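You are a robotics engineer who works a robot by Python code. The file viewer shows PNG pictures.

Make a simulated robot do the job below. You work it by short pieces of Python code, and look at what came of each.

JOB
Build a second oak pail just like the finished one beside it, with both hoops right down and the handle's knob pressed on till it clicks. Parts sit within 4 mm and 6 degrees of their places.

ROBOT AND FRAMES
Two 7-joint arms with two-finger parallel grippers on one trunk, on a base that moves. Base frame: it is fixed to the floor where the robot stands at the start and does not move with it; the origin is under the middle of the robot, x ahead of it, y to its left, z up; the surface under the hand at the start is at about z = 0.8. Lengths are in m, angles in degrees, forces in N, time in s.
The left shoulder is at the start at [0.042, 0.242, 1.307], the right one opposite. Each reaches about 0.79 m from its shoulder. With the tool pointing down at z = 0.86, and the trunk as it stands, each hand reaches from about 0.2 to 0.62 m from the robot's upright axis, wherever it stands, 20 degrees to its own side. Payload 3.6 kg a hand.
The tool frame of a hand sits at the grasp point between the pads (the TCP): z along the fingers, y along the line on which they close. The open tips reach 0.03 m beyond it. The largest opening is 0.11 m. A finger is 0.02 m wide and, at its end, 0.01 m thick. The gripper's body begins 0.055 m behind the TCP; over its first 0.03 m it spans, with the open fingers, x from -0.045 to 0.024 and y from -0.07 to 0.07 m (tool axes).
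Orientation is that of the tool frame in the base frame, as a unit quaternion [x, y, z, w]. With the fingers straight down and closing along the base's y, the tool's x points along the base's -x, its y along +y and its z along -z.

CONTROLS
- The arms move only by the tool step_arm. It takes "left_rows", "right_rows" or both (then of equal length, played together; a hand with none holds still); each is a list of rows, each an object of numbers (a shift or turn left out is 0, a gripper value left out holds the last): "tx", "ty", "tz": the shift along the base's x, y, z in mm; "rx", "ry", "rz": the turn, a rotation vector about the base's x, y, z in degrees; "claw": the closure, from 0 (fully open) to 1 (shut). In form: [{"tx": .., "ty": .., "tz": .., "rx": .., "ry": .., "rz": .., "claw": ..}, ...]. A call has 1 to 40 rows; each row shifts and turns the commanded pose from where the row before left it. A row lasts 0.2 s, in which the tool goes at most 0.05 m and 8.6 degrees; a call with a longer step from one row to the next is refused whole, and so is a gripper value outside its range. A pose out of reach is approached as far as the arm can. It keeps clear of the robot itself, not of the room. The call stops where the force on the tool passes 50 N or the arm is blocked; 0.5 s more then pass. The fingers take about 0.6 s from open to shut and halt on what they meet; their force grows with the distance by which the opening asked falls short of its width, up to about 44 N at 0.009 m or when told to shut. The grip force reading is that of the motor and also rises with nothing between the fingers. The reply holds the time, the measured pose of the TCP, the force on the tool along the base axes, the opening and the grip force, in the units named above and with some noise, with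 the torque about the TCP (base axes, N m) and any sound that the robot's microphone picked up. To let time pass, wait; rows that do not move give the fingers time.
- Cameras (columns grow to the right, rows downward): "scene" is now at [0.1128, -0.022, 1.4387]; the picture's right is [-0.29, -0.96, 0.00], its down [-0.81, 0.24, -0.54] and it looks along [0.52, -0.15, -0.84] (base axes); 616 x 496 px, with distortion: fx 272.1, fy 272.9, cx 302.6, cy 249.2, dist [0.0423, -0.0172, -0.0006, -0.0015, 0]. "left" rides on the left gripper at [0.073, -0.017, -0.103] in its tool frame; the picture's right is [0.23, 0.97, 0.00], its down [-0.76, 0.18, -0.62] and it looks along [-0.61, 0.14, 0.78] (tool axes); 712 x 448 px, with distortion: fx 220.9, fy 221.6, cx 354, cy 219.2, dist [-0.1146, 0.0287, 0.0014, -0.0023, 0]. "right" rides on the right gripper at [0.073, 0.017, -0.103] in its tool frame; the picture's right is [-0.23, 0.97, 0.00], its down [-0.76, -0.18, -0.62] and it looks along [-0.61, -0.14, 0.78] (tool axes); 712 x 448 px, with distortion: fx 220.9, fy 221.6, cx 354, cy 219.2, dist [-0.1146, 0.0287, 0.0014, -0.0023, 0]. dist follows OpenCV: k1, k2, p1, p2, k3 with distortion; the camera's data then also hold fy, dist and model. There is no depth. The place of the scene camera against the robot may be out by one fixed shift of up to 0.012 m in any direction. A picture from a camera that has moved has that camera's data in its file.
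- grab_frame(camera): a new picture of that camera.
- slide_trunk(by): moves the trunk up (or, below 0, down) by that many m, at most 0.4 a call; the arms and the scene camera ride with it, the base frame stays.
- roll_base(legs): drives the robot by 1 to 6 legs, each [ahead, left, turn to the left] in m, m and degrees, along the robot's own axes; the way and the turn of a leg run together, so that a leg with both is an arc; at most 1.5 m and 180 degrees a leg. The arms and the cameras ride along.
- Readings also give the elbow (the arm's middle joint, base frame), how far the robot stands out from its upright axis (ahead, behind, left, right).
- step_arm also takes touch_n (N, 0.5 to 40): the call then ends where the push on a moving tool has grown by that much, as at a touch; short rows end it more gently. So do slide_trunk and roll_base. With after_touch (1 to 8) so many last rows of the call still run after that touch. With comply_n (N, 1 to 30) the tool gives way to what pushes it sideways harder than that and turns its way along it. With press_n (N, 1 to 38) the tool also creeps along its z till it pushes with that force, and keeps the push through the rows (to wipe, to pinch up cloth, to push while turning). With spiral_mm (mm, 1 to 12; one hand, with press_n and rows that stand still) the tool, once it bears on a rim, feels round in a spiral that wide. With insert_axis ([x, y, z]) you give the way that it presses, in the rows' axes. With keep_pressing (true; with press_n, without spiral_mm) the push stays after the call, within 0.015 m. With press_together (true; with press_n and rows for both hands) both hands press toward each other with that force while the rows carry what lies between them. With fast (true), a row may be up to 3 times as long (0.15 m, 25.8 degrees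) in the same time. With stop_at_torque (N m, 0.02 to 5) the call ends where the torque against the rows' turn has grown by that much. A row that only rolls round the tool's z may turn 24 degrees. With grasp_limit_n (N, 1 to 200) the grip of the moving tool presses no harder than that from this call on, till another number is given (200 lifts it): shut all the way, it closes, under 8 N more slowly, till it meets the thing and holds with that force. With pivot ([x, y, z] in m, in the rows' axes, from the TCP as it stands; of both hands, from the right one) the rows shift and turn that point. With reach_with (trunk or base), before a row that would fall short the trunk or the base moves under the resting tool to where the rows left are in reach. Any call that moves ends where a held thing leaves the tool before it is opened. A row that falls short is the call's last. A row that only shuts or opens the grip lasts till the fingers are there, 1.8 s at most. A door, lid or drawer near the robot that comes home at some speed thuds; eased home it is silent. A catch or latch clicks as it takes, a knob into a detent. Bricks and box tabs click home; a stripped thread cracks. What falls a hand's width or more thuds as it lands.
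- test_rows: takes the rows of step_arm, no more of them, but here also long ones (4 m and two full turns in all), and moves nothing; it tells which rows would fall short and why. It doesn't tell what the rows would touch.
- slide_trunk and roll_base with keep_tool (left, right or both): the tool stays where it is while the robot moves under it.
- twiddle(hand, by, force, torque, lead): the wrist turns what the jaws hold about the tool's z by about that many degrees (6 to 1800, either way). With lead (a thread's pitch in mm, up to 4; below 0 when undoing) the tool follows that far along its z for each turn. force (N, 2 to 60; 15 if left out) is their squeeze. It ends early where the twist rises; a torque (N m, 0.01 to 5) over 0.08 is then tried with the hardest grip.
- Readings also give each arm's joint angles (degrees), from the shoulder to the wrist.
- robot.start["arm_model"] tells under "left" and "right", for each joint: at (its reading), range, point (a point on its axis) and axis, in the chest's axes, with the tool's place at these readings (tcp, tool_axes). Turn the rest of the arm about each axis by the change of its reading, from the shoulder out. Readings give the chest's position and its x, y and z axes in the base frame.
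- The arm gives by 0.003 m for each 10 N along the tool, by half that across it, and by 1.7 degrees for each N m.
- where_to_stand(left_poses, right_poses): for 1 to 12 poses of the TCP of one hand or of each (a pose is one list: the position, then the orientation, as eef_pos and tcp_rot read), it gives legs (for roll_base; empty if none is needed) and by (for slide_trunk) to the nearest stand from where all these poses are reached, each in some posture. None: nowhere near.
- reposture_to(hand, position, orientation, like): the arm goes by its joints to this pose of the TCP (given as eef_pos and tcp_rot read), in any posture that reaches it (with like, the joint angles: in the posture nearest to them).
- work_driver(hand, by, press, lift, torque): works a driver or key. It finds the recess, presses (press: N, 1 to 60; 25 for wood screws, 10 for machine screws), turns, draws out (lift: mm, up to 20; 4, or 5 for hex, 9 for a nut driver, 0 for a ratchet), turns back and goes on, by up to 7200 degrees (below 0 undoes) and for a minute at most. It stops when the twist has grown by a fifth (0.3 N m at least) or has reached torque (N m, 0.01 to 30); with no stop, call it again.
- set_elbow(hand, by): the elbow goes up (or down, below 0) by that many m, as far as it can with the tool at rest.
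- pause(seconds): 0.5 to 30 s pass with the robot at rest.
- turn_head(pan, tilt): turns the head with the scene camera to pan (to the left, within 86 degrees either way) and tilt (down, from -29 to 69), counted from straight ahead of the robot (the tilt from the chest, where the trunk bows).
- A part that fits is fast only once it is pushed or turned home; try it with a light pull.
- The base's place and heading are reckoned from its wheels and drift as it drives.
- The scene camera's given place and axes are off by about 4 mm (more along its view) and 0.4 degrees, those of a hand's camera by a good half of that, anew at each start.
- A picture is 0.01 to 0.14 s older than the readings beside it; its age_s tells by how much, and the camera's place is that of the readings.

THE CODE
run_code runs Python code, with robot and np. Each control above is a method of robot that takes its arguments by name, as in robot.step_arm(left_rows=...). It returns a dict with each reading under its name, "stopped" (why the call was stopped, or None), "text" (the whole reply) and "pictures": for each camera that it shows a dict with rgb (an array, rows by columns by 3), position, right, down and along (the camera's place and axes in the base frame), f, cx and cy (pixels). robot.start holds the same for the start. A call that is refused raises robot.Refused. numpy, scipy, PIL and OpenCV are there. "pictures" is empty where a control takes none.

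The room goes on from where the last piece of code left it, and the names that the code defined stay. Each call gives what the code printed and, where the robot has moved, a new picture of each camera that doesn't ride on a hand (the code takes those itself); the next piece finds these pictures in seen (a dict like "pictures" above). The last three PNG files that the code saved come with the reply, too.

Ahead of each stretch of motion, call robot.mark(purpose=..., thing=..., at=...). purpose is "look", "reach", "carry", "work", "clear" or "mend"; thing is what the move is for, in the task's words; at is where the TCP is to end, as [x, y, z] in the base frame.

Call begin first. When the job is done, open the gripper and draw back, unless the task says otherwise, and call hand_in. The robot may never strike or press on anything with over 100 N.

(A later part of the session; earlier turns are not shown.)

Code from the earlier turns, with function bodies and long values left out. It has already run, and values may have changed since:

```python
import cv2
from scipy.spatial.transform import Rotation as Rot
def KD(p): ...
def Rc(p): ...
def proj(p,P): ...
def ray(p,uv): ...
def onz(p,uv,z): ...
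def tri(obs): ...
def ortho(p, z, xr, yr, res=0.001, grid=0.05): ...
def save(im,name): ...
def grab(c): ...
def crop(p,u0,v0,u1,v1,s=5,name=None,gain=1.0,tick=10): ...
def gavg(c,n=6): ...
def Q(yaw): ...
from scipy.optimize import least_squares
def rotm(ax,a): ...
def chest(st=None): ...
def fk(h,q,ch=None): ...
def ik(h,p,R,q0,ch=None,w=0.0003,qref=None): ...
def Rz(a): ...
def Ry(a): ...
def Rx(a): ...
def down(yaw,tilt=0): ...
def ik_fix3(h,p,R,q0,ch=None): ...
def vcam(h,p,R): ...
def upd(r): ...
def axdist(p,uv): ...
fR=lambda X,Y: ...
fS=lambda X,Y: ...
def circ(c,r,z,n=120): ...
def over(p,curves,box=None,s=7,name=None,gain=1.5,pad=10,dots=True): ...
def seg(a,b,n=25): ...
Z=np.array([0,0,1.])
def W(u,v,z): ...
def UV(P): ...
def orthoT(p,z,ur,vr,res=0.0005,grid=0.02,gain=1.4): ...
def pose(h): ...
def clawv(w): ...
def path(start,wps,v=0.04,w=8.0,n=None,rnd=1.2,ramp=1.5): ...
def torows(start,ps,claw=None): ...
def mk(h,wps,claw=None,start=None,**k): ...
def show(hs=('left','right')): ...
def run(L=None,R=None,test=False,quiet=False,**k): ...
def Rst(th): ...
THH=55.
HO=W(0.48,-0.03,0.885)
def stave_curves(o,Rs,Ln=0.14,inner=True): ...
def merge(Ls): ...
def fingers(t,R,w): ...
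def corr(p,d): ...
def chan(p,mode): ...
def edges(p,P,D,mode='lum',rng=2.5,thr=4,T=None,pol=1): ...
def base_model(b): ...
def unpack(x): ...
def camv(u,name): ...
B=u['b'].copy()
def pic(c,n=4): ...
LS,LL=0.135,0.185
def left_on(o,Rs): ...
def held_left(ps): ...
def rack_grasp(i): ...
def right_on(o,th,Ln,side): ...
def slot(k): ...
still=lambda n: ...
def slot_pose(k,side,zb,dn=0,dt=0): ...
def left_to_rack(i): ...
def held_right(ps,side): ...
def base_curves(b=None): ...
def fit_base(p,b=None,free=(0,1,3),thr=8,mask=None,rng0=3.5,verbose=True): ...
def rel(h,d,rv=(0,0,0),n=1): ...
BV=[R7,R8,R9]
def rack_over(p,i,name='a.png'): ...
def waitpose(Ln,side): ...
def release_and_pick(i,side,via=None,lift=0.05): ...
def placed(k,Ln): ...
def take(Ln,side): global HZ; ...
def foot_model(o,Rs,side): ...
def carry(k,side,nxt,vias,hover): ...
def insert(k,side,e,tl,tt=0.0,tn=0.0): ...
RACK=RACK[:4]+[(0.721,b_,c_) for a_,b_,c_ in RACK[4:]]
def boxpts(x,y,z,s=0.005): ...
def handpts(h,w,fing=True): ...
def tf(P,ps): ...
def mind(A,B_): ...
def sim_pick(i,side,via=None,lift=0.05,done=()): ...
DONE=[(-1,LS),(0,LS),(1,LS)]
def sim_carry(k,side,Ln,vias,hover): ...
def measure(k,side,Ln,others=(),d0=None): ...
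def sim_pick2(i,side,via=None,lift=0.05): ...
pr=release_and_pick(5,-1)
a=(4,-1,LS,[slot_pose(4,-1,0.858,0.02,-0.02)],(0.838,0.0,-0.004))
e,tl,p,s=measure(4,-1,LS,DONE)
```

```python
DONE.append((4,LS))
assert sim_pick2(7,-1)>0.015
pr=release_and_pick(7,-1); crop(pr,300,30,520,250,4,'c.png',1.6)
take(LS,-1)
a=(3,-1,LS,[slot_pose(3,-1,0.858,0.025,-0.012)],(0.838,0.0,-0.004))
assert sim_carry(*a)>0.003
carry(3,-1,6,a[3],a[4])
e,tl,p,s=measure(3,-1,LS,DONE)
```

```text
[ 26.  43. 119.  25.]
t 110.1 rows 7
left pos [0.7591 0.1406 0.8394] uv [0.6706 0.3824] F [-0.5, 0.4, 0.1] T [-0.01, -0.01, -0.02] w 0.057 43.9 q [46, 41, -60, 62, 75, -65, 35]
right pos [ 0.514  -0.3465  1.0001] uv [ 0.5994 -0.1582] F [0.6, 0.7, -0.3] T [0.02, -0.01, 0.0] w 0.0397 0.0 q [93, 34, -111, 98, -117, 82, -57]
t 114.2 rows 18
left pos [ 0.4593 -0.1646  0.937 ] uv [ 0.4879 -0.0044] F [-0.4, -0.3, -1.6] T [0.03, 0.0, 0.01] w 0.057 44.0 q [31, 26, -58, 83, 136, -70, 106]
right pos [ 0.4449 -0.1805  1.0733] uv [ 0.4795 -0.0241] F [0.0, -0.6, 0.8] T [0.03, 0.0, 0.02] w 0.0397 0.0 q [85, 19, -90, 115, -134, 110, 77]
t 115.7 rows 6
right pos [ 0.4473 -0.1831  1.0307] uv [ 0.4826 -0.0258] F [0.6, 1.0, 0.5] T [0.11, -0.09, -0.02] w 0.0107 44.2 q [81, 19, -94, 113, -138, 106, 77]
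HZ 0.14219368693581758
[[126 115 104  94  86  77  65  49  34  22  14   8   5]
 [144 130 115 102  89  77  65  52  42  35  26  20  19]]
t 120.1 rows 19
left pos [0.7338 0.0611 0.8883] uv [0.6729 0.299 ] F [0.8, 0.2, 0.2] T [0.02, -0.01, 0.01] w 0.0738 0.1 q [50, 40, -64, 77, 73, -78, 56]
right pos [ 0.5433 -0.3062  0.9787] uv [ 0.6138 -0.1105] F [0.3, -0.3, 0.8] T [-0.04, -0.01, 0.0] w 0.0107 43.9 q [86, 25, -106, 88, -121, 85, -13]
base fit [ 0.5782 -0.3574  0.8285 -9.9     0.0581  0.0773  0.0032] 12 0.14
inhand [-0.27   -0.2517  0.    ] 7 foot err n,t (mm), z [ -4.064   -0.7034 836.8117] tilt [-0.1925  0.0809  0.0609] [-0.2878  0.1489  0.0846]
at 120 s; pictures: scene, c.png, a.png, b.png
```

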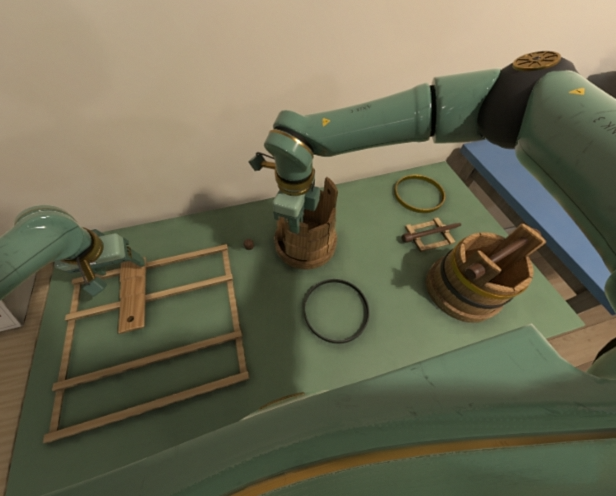

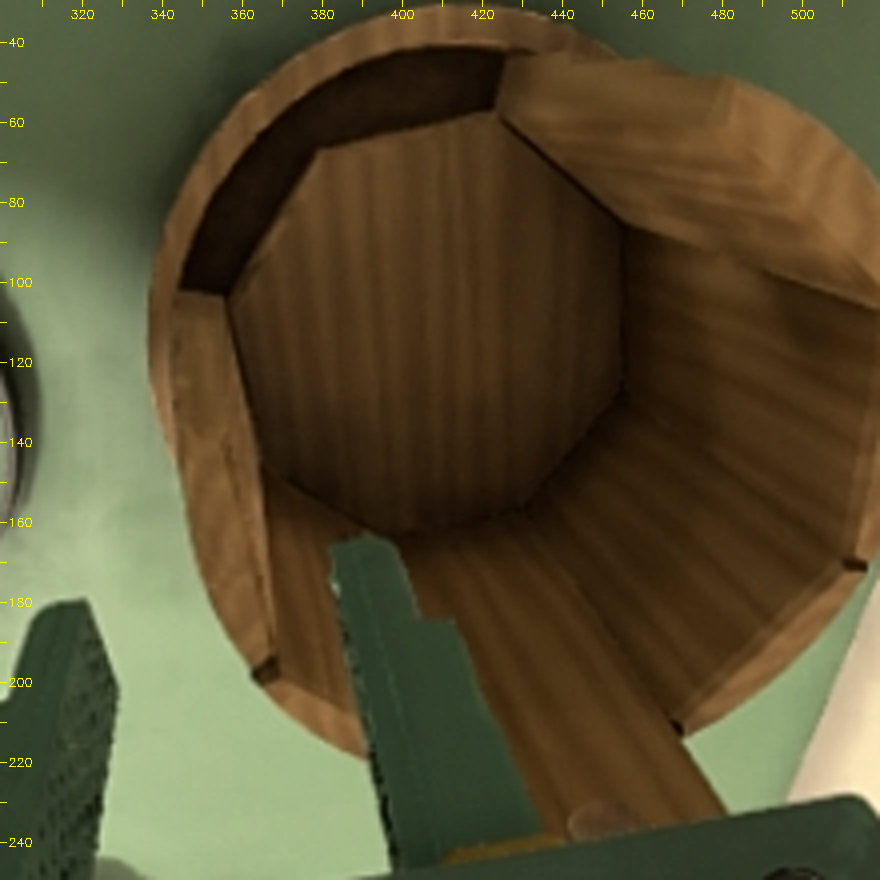

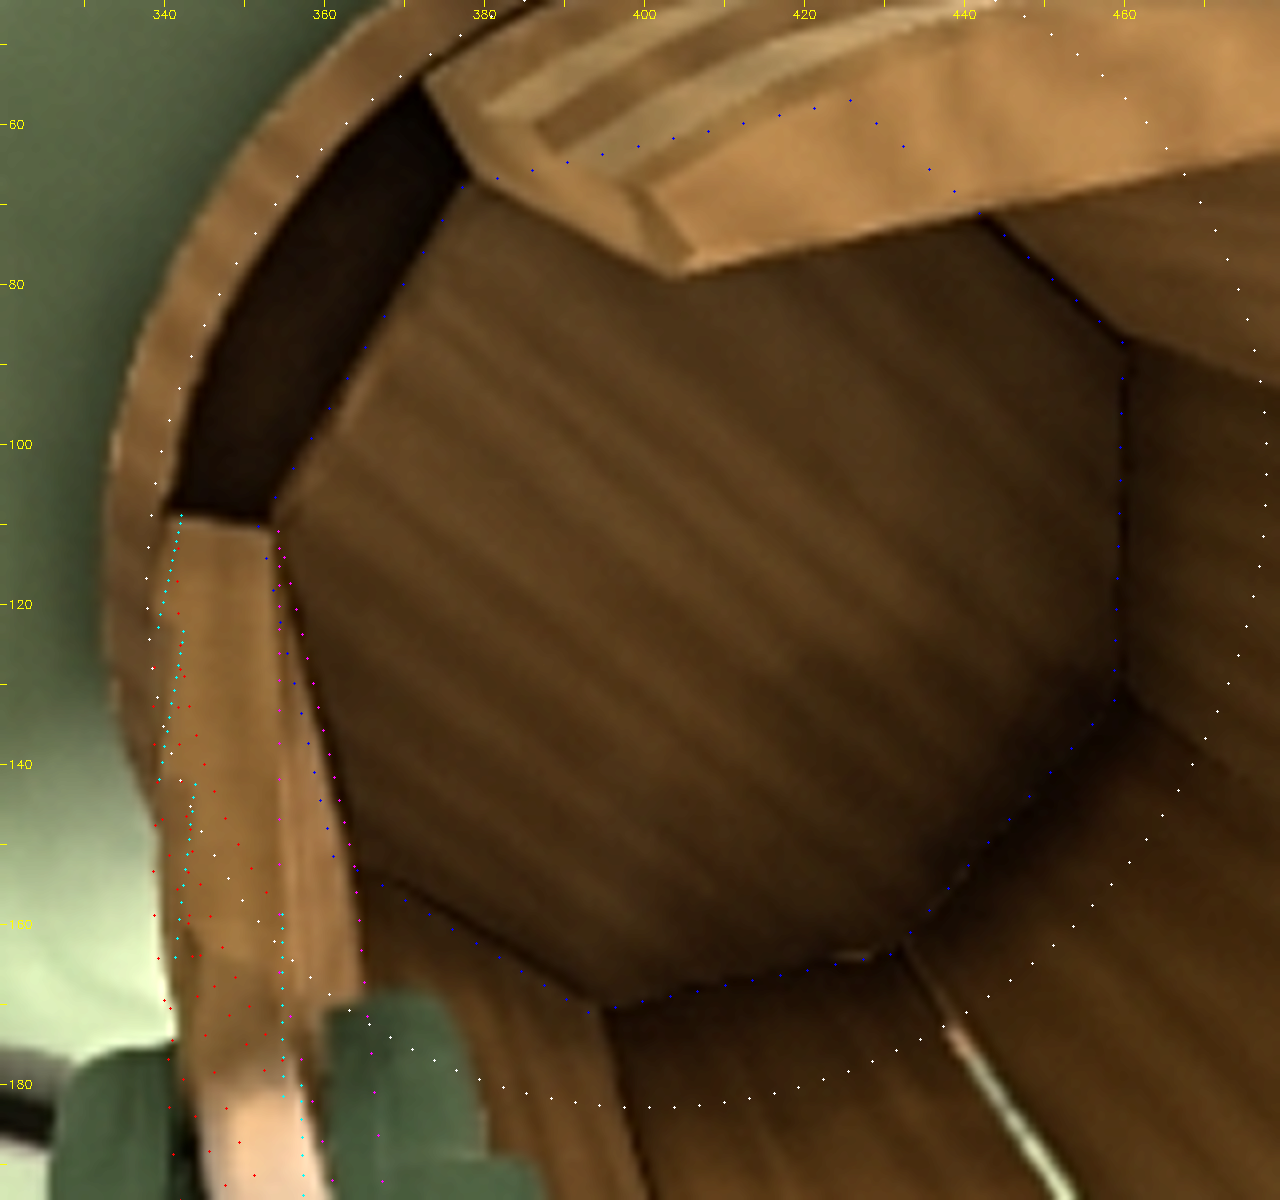

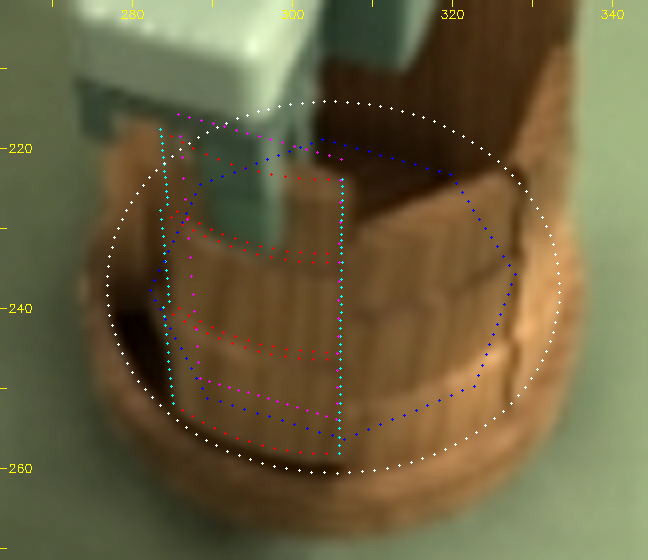

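```python
def fit_base_pts(p,corners,mask=None,b=None,freez=True):
    b=(B if b is None else b).copy(); b[2]=0.8275; b[3]=-9.9
    def cs(b): r=(b[4]+0.0003)/np.cos(np.pi/8); return np.array([b[:3]+r*Rz(b[3]+22.5+45*k)[:,0] for k in range(8)])
    corners=np.array(corners,float); idx=[np.argmin(np.linalg.norm(proj(p,cs(b))-c,axis=1)) for c in corners]; i=np.array([],int); q=np.zeros((0,2)); n=q
    for it in range(3):
        def f(x):
            bb=b.copy(); bb[:3]+=x/1000; return np.r_[(proj(p,cs(bb)[idx])-corners).ravel(),((proj(p,base_model(bb)[0])[i]-q)*n).sum(1),(bb[2]-0.8275)*300]
        s=least_squares(f,np.zeros(3),loss='soft_l1',f_scale=0.5); b[:3]+=s.x/1000
        if mask is not None:
            P,D,T=base_model(b); i,q,n=edges(p,P,D,'r',rng=2,thr=8,T=T); ok=mask(q); i,q,n=i[ok],q[ok],n[ok]
    print(b,len(i),np.round(s.fun,1)); return b
b=fit_base_pts(p,[(378.3,66.5),(460.3,87.5),(460.3,131),(433,163),(395,170)],mask=lambda q:(q[:,0]<376)&(q[:,1]<106)&(q[:,1]>56))
o,Rs=held_right(p['cpose'],-1); oo=o+Rs@np.array([-0.00027,-0.00025,0])
e=(oo-np.r_[b[:2],0])@Rz(-9.9+135)-np.array([0.0592,0,0]); print(e*1000)
over(p,stave_curves(oo,Rs,LS)+base_curves(b),box=(325,85,385,165),s=14,name='a.png',gain=2.2)
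crop(p,325,85,385,165,14,'b.png',2.2)
crop(BV[-3],325,85,385,165,14,'c.png',2.2)
```

```text
[ 0.5794 -0.3588  0.8263 -9.9     0.0581  0.0773  0.0032] 13 [ 0.5  0.3  0.7 -1.1 -0.5  0.  -1.1 -0.1 -0.9  0.1  1.2  1.2  1.1  0.8 -0.1  0.8  0.8  0.7  0.5  0.8  0.5  0.6  0.4 -0.4]
[ -2.243   -0.5274 836.8117]
at 120 s; pictures: a.png, b.png, c.png
```

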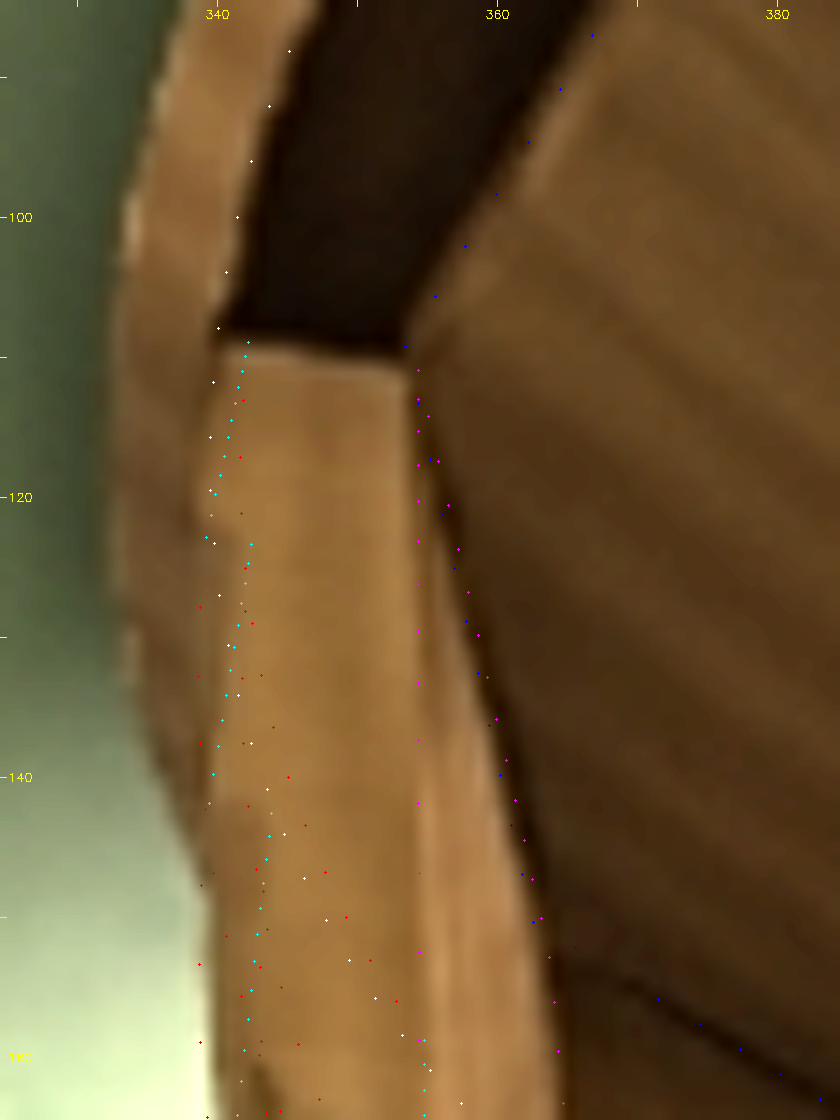

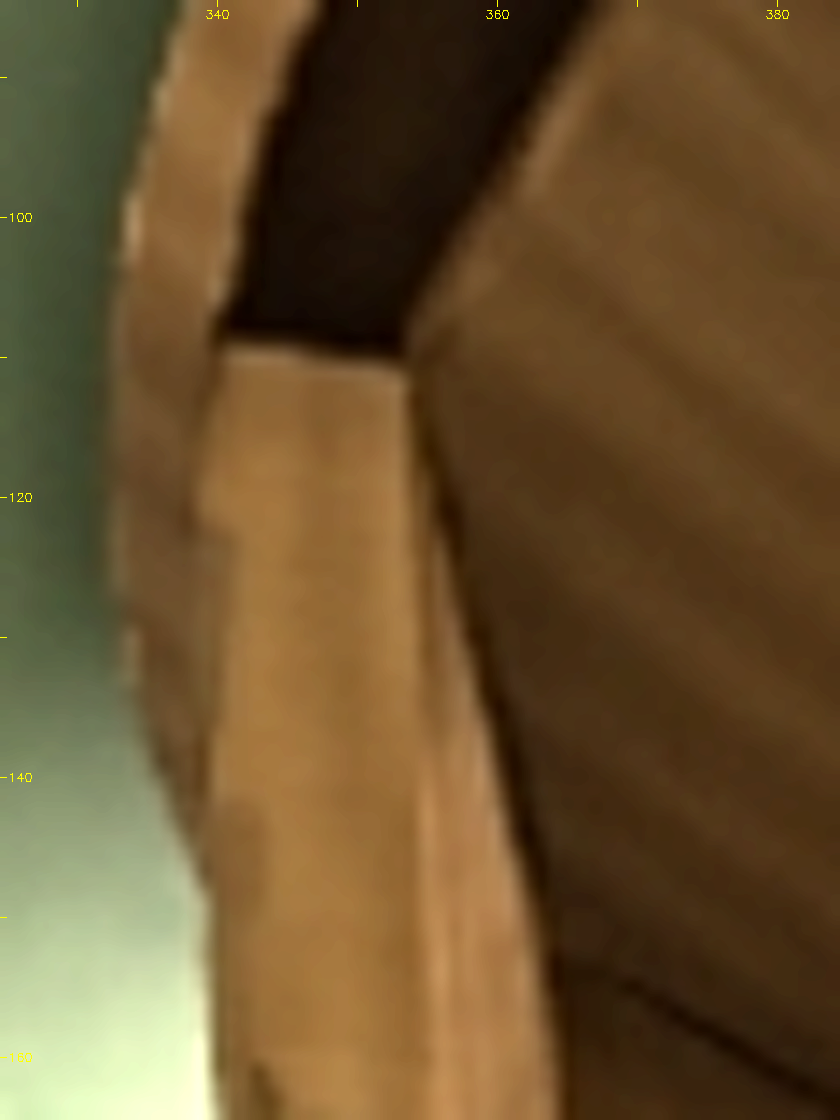

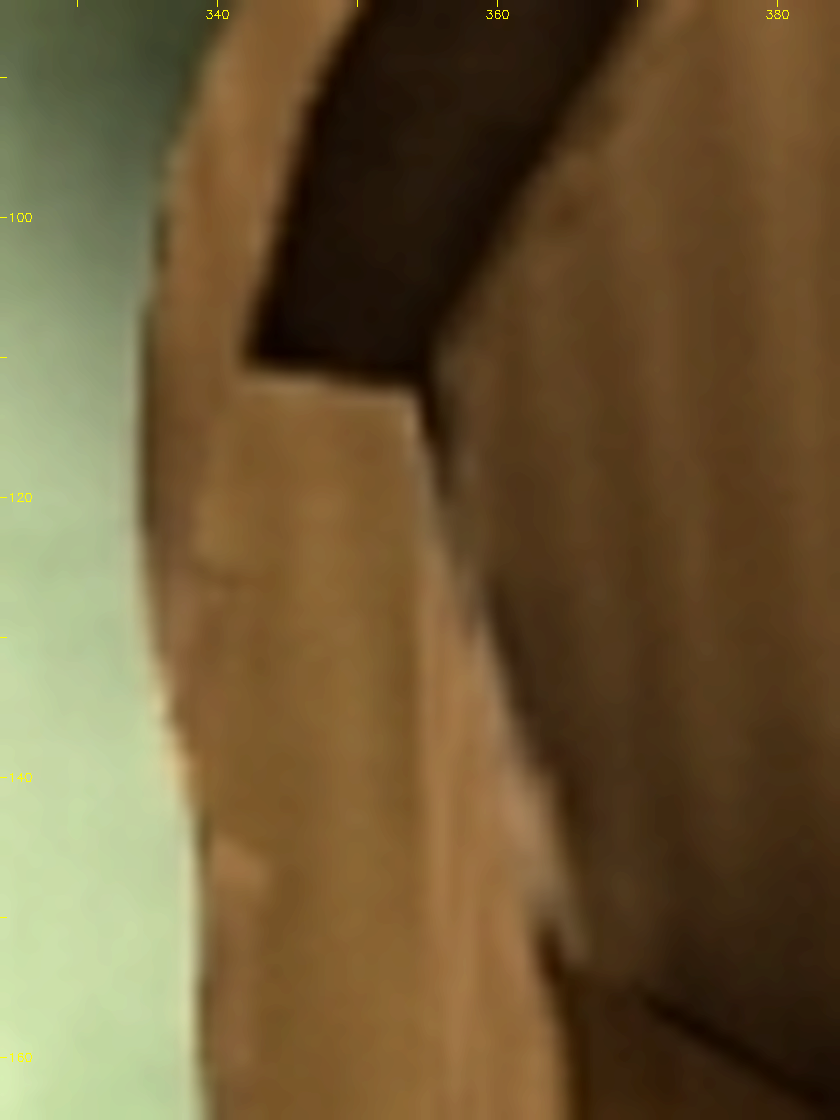

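```python
e[0]=-0.0009
p,s=insert(3,-1,e,tl,tt=0.0002)
crop(p,320,45,480,195,7,'a.png',2.0)
rack_over(pic('left'),6,'c.png')
```

```text
STOP: stopped in row 9 (right hand): the force on the tool changed by as much as was asked; the commanded pose now lies on the row's line, as far along as the tool got {'stopped in row 9 (right hand)': "the force on the tool changed by as much as was asked; the commanded pose now lies on the row's line, as far along as the tool got"}
t 122.3 rows 9
right pos [ 0.5417 -0.3061  0.9576] uv [ 0.6122 -0.1109] F [0.0, -0.1, 1.6] T [-0.01, -0.06, -0.03] w 0.0107 43.9 q [84, 24, -106, 87, -122, 83, -12]
foot z 0.8154063130641824
at 122 s; pictures: scene, b.png, a.png, c.png
```

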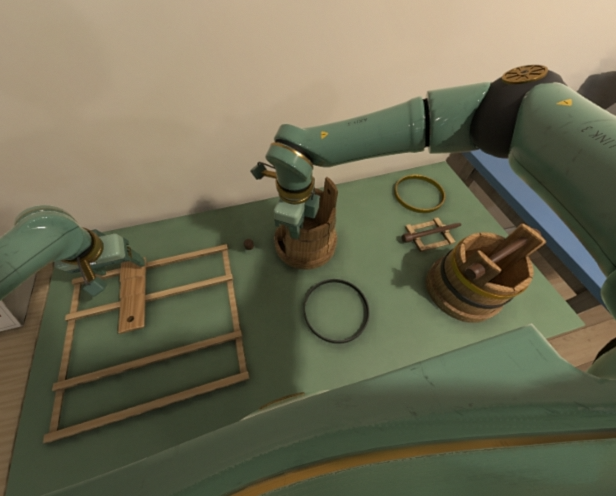

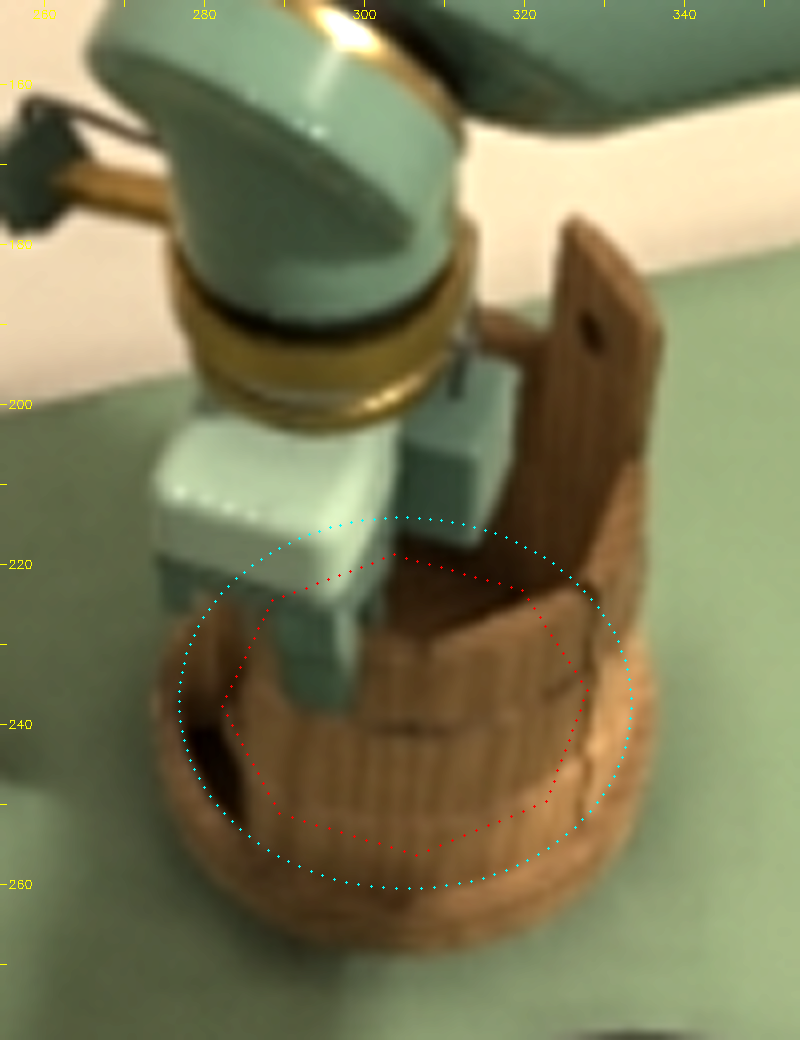

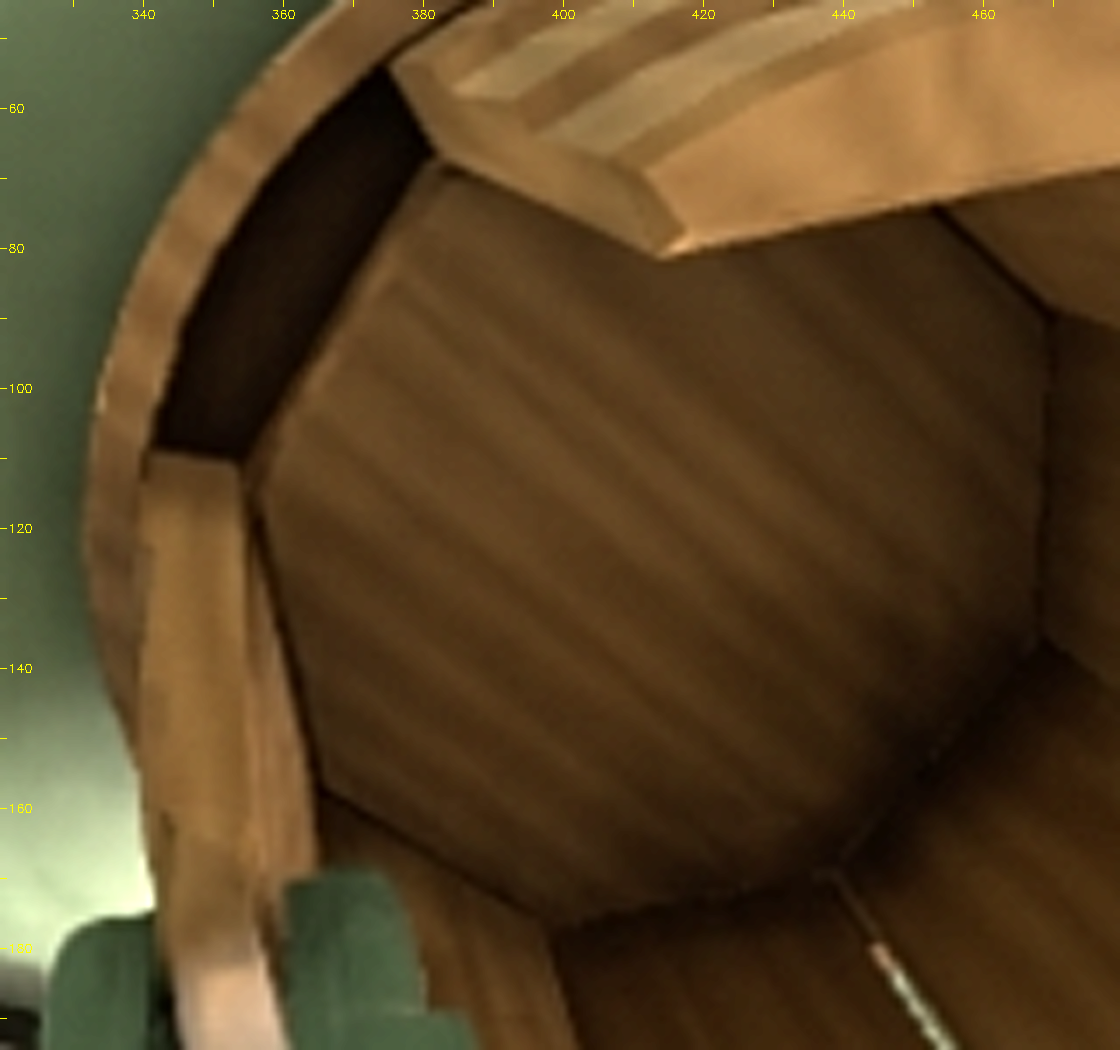

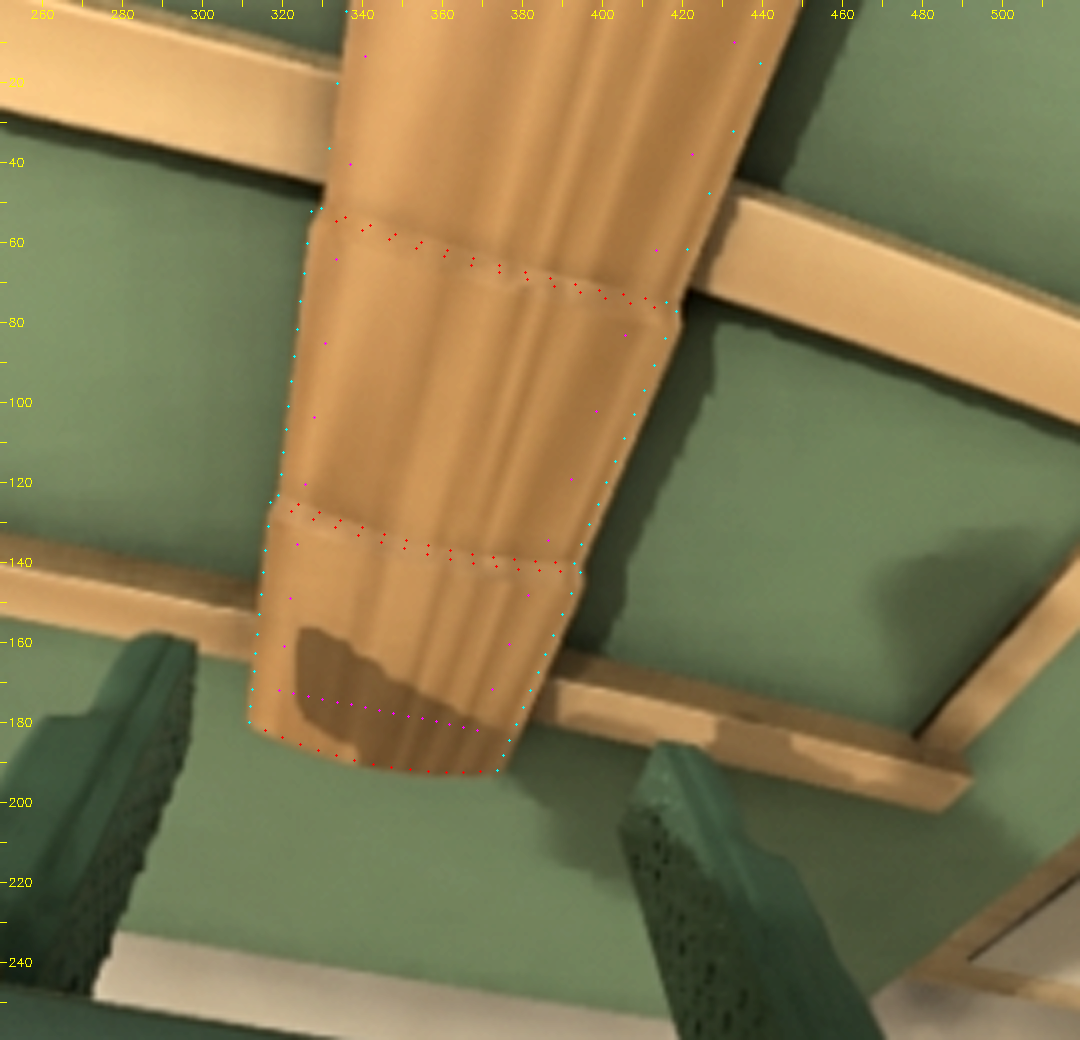

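```python
b=fit_base_pts(p,[(383.5,68.3),(470,90),(468.3,136),(439,169),(398,176),(365.5,157.5)],mask=lambda q:(q[:,0]<380)&(q[:,1]<106)&(q[:,1]>56))
X=onz(p,[(374.8,53.5),(341,108.5),(382.3,66.5),(354,110.5)],b[2]-0.0135); print((X-np.r_[b[:2],0])@Rz(80.1))
X=onz(p,[(413.5,81.3)],b[2]+0.1205); print((X-np.r_[b[:2],0])@Rz(80.1))
over(p,base_curves(b),box=(325,40,425,125),s=12,name='a.png',gain=2.2)
```

```text
[ 0.5804 -0.3585  0.8253 -9.9     0.0581  0.0773  0.0032] 9 [-1.1 -0.8  0.5 -1.4 -0.1  0.1 -1.   0.6 -0.1  1.3 -1.2 -0.7  0.5  0.2 -0.2  0.  -0.2 -0.  -0.4 -0.7]
[[ 0.0697 -0.0302  0.8118]
 [ 0.0714  0.0303  0.8118]
 [ 0.0574 -0.0251  0.8118]
 [ 0.0587  0.0248  0.8118]]
[[ 0.0575 -0.0247  0.9458]]
at 122 s; pictures: a.png
```

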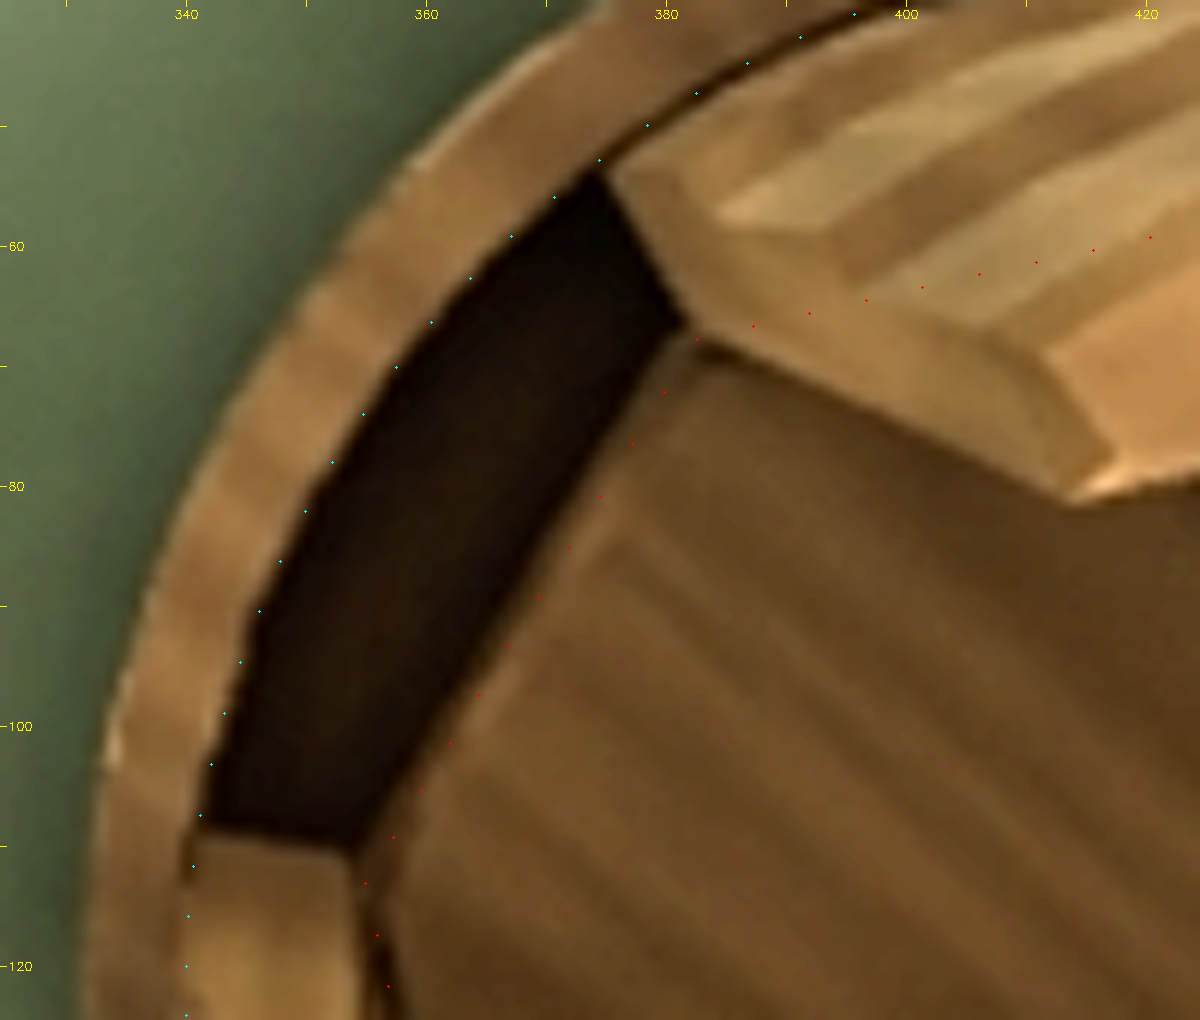

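```python
DONE.append((3,LS))
t,R=pose('right'); wpz=waitpose(LL,-1)
assert sim_pick2(6,-1)>0.015
pr=release_and_pick(6,-1); crop(pr,300,30,520,250,4,'c.png',1.6)
take(LL,-1)
a=(2,-1,LL,[slot_pose(2,-1,0.858,0.05,0.008)],(0.838,0.010,0.0))
assert sim_carry(*a)>0.003
t,R=pose('left'); STBY=(W(0.50,0.14,0.975),down(-115,85))
Lr=[dict(claw=clawv(0.074))]+mk('left',[(t-0.05*R[:,2],R,0.025),STBY],v=0.03)
# clearance between the carried stave and the left hand
Lp=[(t,R)]+path((t,R),[(t-0.05*R[:,2],R,0.025),STBY],v=0.03); Rp=[pose('right')]*3+path(pose('right'),a[3]+[slot_pose(2,-1,*a[4])+(0.015,)])
cl=[mind(np.vstack(stave_curves(*held_right(r_,-1),LL)+[tf(handpts('right',.011),r_)]),tf(handpts('left',.074),Lp[min(j,len(Lp)-1)])) for j,r_ in enumerate(Rp)]; print(np.round(np.array(cl)*1000))
assert min(cl)>0.006
carry(2,-1,Lr,a[3],a[4])
p=pic('right');s=pic('scene');l=pic('left')
o,Rs=held_right(p['cpose'],-1)
over(p,stave_curves(o,Rs,LL)+base_curves(),box=(310,35,480,195),s=7,name='a.png',gain=2.0)
over(l,stave_curves(o,Rs,LL)+base_curves(),s=None,name='b.png',gain=1.6,pad=25)
```

```text
[ 23.  61. 109.  33.]
t 124.3 rows 7
left pos [0.7337 0.0598 0.8392] uv [0.6732 0.2978] F [0.3, 0.4, 0.6] T [0.04, -0.01, 0.02] w 0.057 44.0 q [47, 36, -64, 68, 69, -70, 50]
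right pos [ 0.5425 -0.3051  1.009 ] uv [ 0.6127 -0.1097] F [0.0, 0.6, 0.0] T [0.01, -0.03, 0.01] w 0.0399 0.0 q [90, 26, -105, 91, -120, 88, -13]
t 128.4 rows 18
left pos [ 0.4603 -0.1631  0.9344] uv [ 0.4883 -0.0027] F [-0.6, 0.0, -0.1] T [0.04, 0.0, -0.04] w 0.0569 43.7 q [30, 26, -56, 83, 135, -72, 107]
right pos [ 0.4457 -0.1831  1.1256] uv [ 0.4811 -0.0263] F [0.3, -0.5, 1.0] T [-0.04, 0.01, -0.02] w 0.0399 0.2 q [93, 19, -88, 116, -126, 112, 77]
t 130.4 rows 6
right pos [ 0.4482 -0.1814  1.0782] uv [ 0.4829 -0.0239] F [1.0, -0.4, -0.2] T [0.03, -0.06, -0.01] w 0.011 43.3 q [88, 19, -92, 114, -130, 108, 78]
HZ 0.19214424079365644
[[110  83  58  46  38  26  14   6   5]
 [157 130 106  88  78  69  61  55  53]]
[  9.   9.  17.  28.  28.  35.  59.  88. 109. 123. 127. 130.]
t 136.4 rows 27
left pos [ 0.5178 -0.0333  0.9726] uv [0.4999 0.1388] F [0.5, 0.4, 0.1] T [0.03, -0.01, 0.0] w 0.0738 0.2 q [8, 20, -7, 88, 141, -110, -54]
right pos [ 0.5911 -0.2861  1.0269] uv [ 0.6523 -0.0758] F [0.6, 0.5, -0.8] T [0.0, -0.03, -0.04] w 0.011 43.6 q [88, 18, -99, 78, -121, 94, 23]
at 136 s; pictures: scene, c.png, a.png, b.png
```

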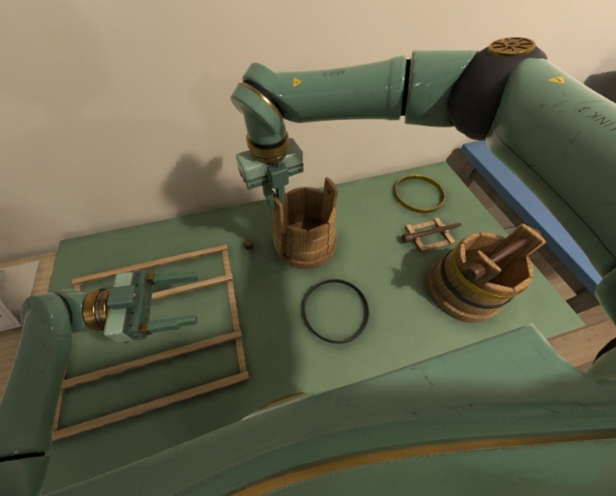

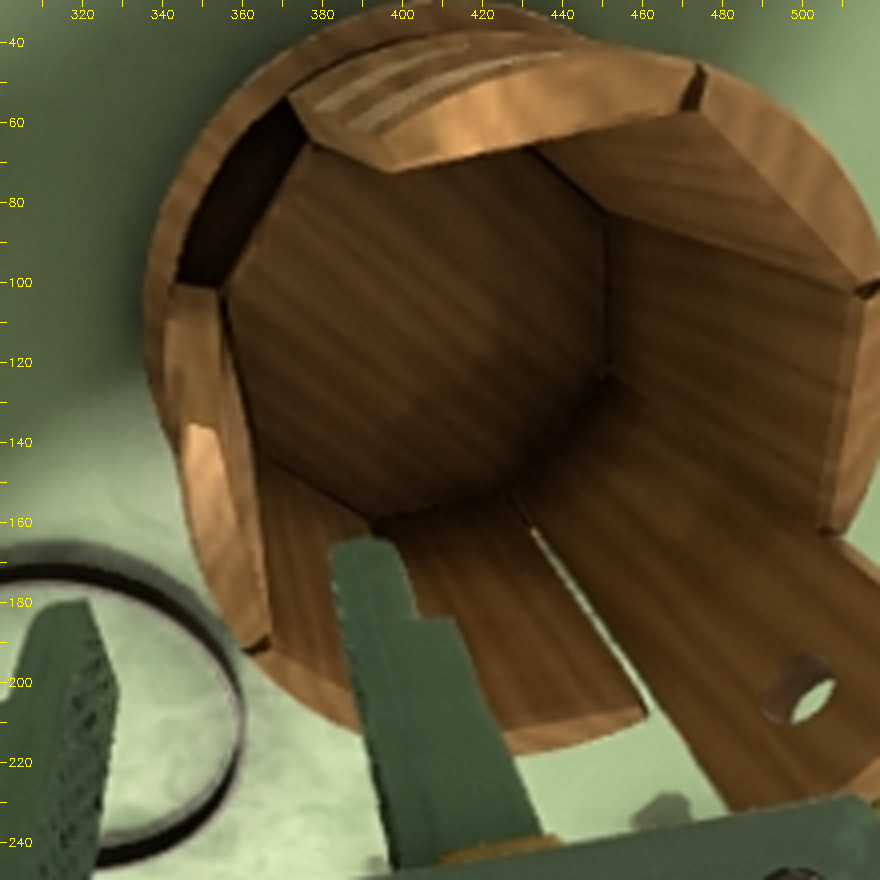

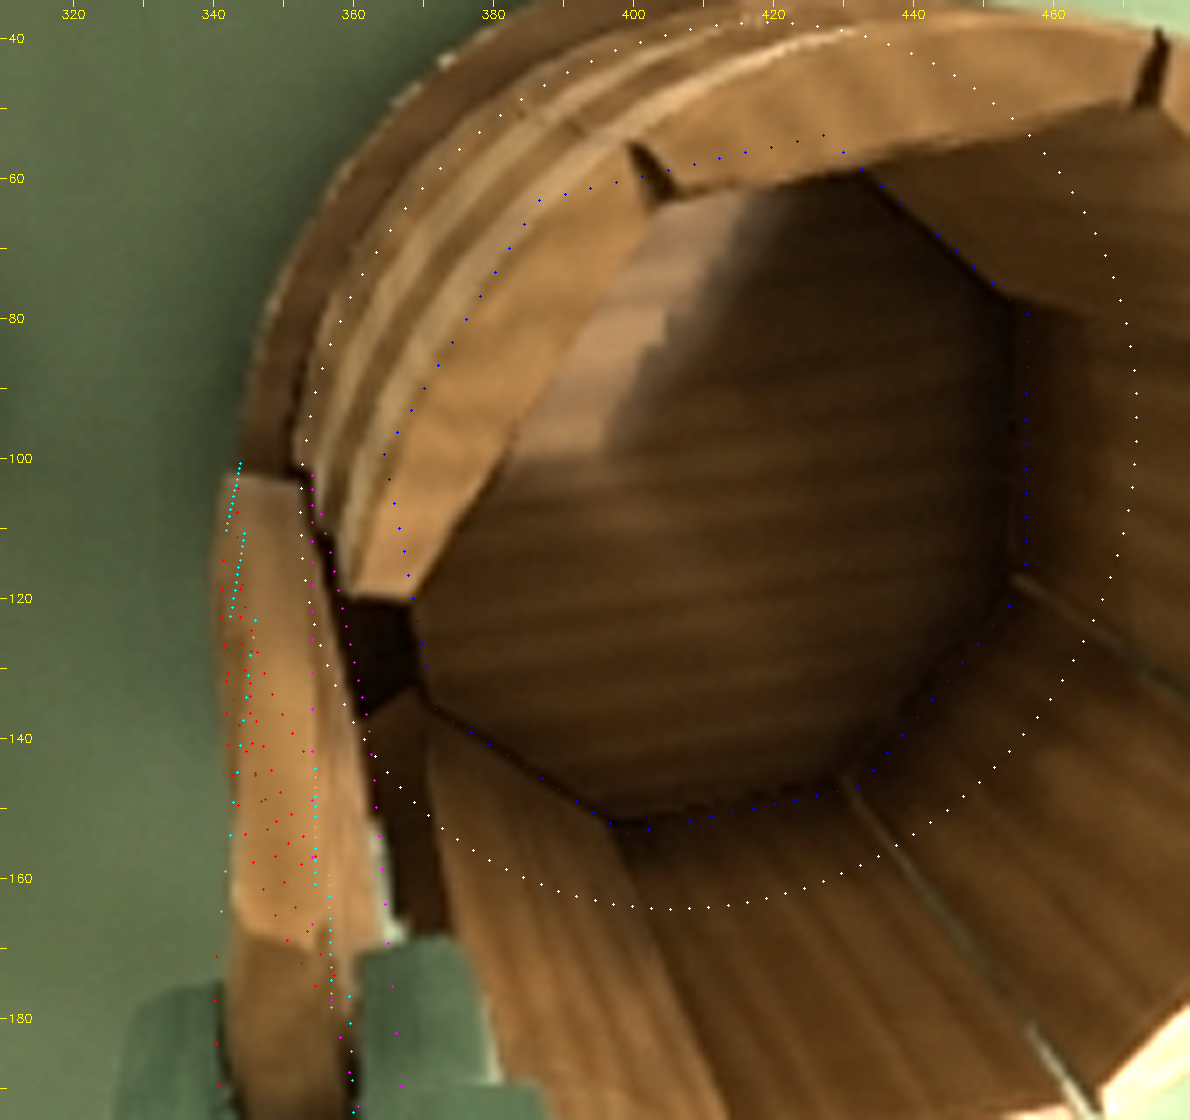

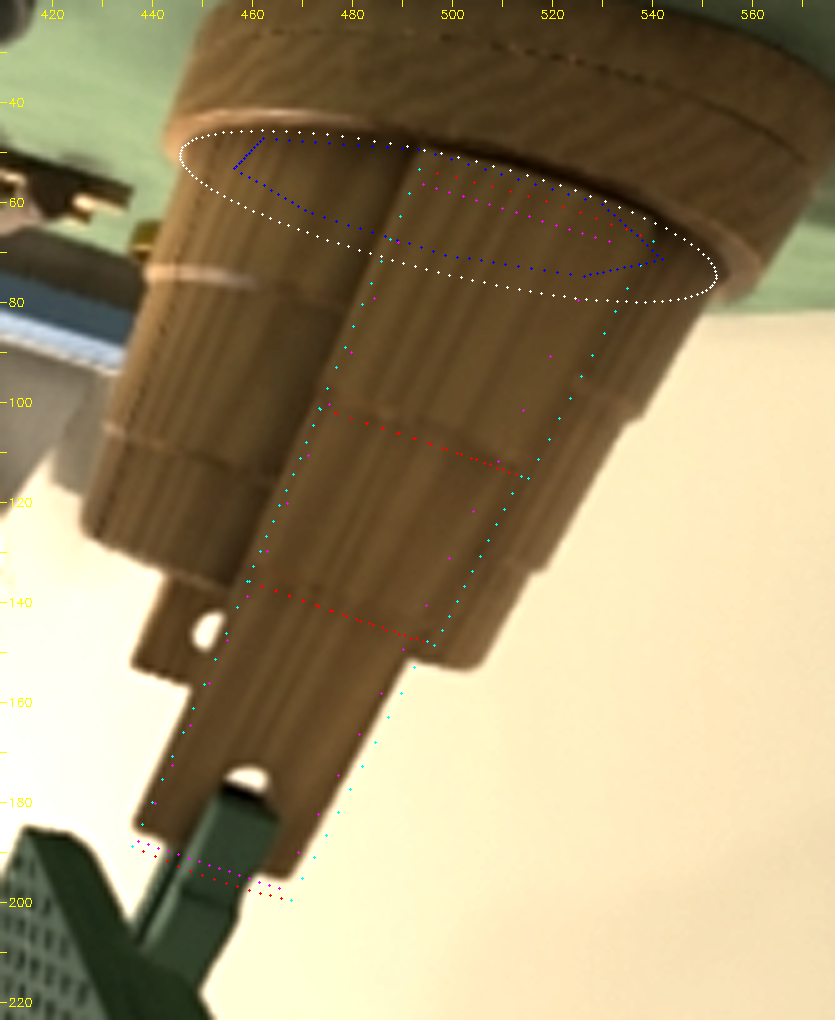

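```python
b=fit_base_pts(p,[(453.3,78),(454,117),(430,145.5),(398,152),(369.5,134.5)])
F=lambda uv,z:(onz(p,uv,z)-np.r_[b[:2],0])@Rz(80.1)
print('held',F([(341.5,101.8),(352.6,103.5)],o[2]), F([(343.2,167),(354,170)],o[2]+LL))
print('nb top',F([(368.5,120),(359.5,119.5)],b[2]+0.1205))
print('nb bot',F([(351.5,99),(369,133),(361.5,137)],b[2]-0.0135))
print('by pose',(o-np.r_[B[:2],0])@Rz(80.3),(held_right(pose('right'),-1)[0]-np.r_[B[:2],0])@Rz(80.3))
tl=Rot.from_matrix(Rs@Rz(B[3]+90).T).as_rotvec()*57.3; print(tl,Rot.from_matrix(held_right(pose('right'),-1)[1]@Rz(B[3]+90).T).as_rotvec()*57.3)
over(p,base_curves(b),box=(330,85,390,175),s=13,name='a.png',gain=2.4)
```

```text
[ 0.5796 -0.3583  0.8251 -9.9     0.0581  0.0773  0.0032] 0 [ 0.8 -0.1 -0.1  0.   0.1  0.2 -1.   0.2 -0.  -0.2 -0.7]
held [[ 0.0841 -0.0271  0.8369]
 [ 0.0713 -0.0221  0.8369]] [[ 0.0749 -0.0236  1.0219]
 [ 0.0696 -0.0205  1.0219]]
nb top [[ 0.0564 -0.0255  0.9456]
 [ 0.0635 -0.0275  0.9456]]
nb bot [[ 0.0726 -0.0236  0.8116]
 [ 0.0587  0.0265  0.8116]
 [ 0.0705  0.0298  0.8116]]
by pose [ 0.0712 -0.0013  0.8369] [ 0.0701 -0.0011  0.8347]
[-0.0084 -0.1004 -0.0584] [ 0.1142 -0.0097  0.0585]
at 136 s; pictures: a.png
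```

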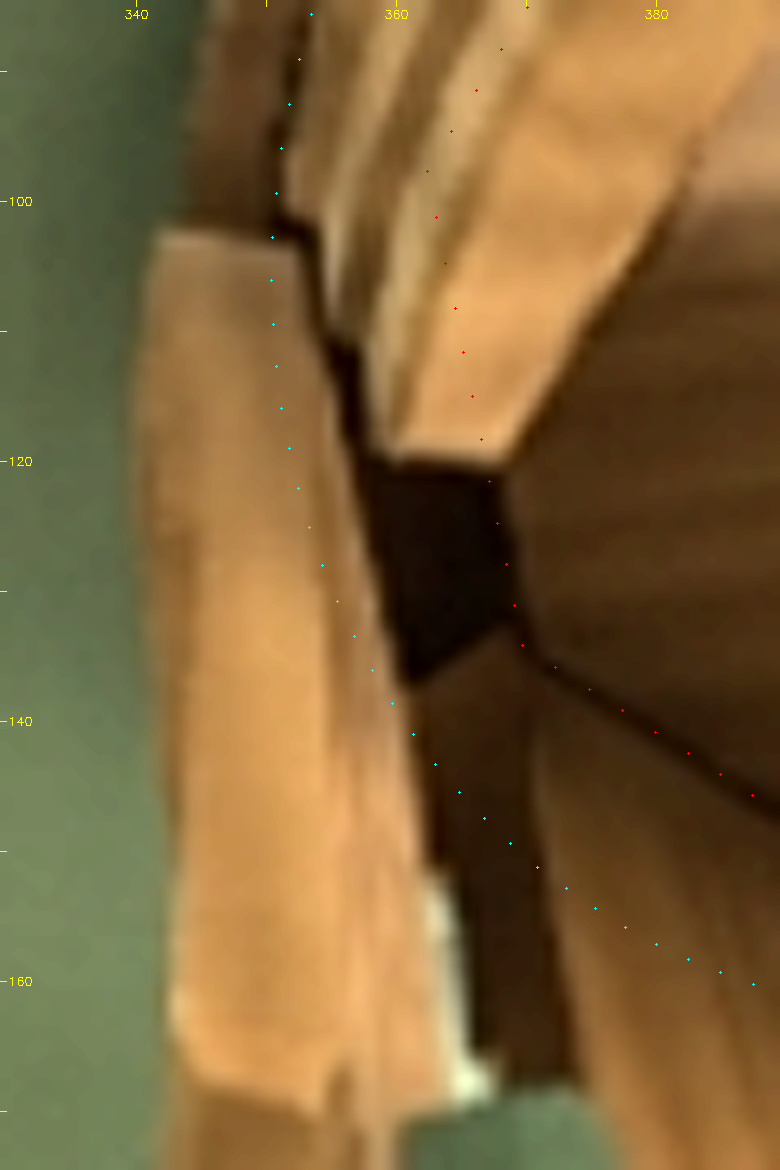

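```python
Rk=Rz(80.3)
r=run(R=rel('right',Rk@np.array([-0.005,-0.0015,0]))+rel('right',Rk@np.array([-0.0072,0,-0.001]),n=2),touch_n=3)
p=pic('right'); o,Rs=held_right(p['cpose'],-1); print(o)
over(p,base_curves(b),box=(320,50,460,180),s=8,name='a.png',gain=2.4)
crop(p,325,85,385,175,13,'b.png',2.4)
```

```text
t 137.4 rows 3
right pos [ 0.5911 -0.2987  1.0268] uv [ 0.6565 -0.0877] F [-0.2, 0.3, 0.1] T [0.0, -0.01, 0.03] w 0.011 44.9 q [88, 19, -99, 78, -121, 94, 22]
[ 0.5908 -0.302   0.835 ]
at 137 s; pictures: scene, a.png, b.png
```

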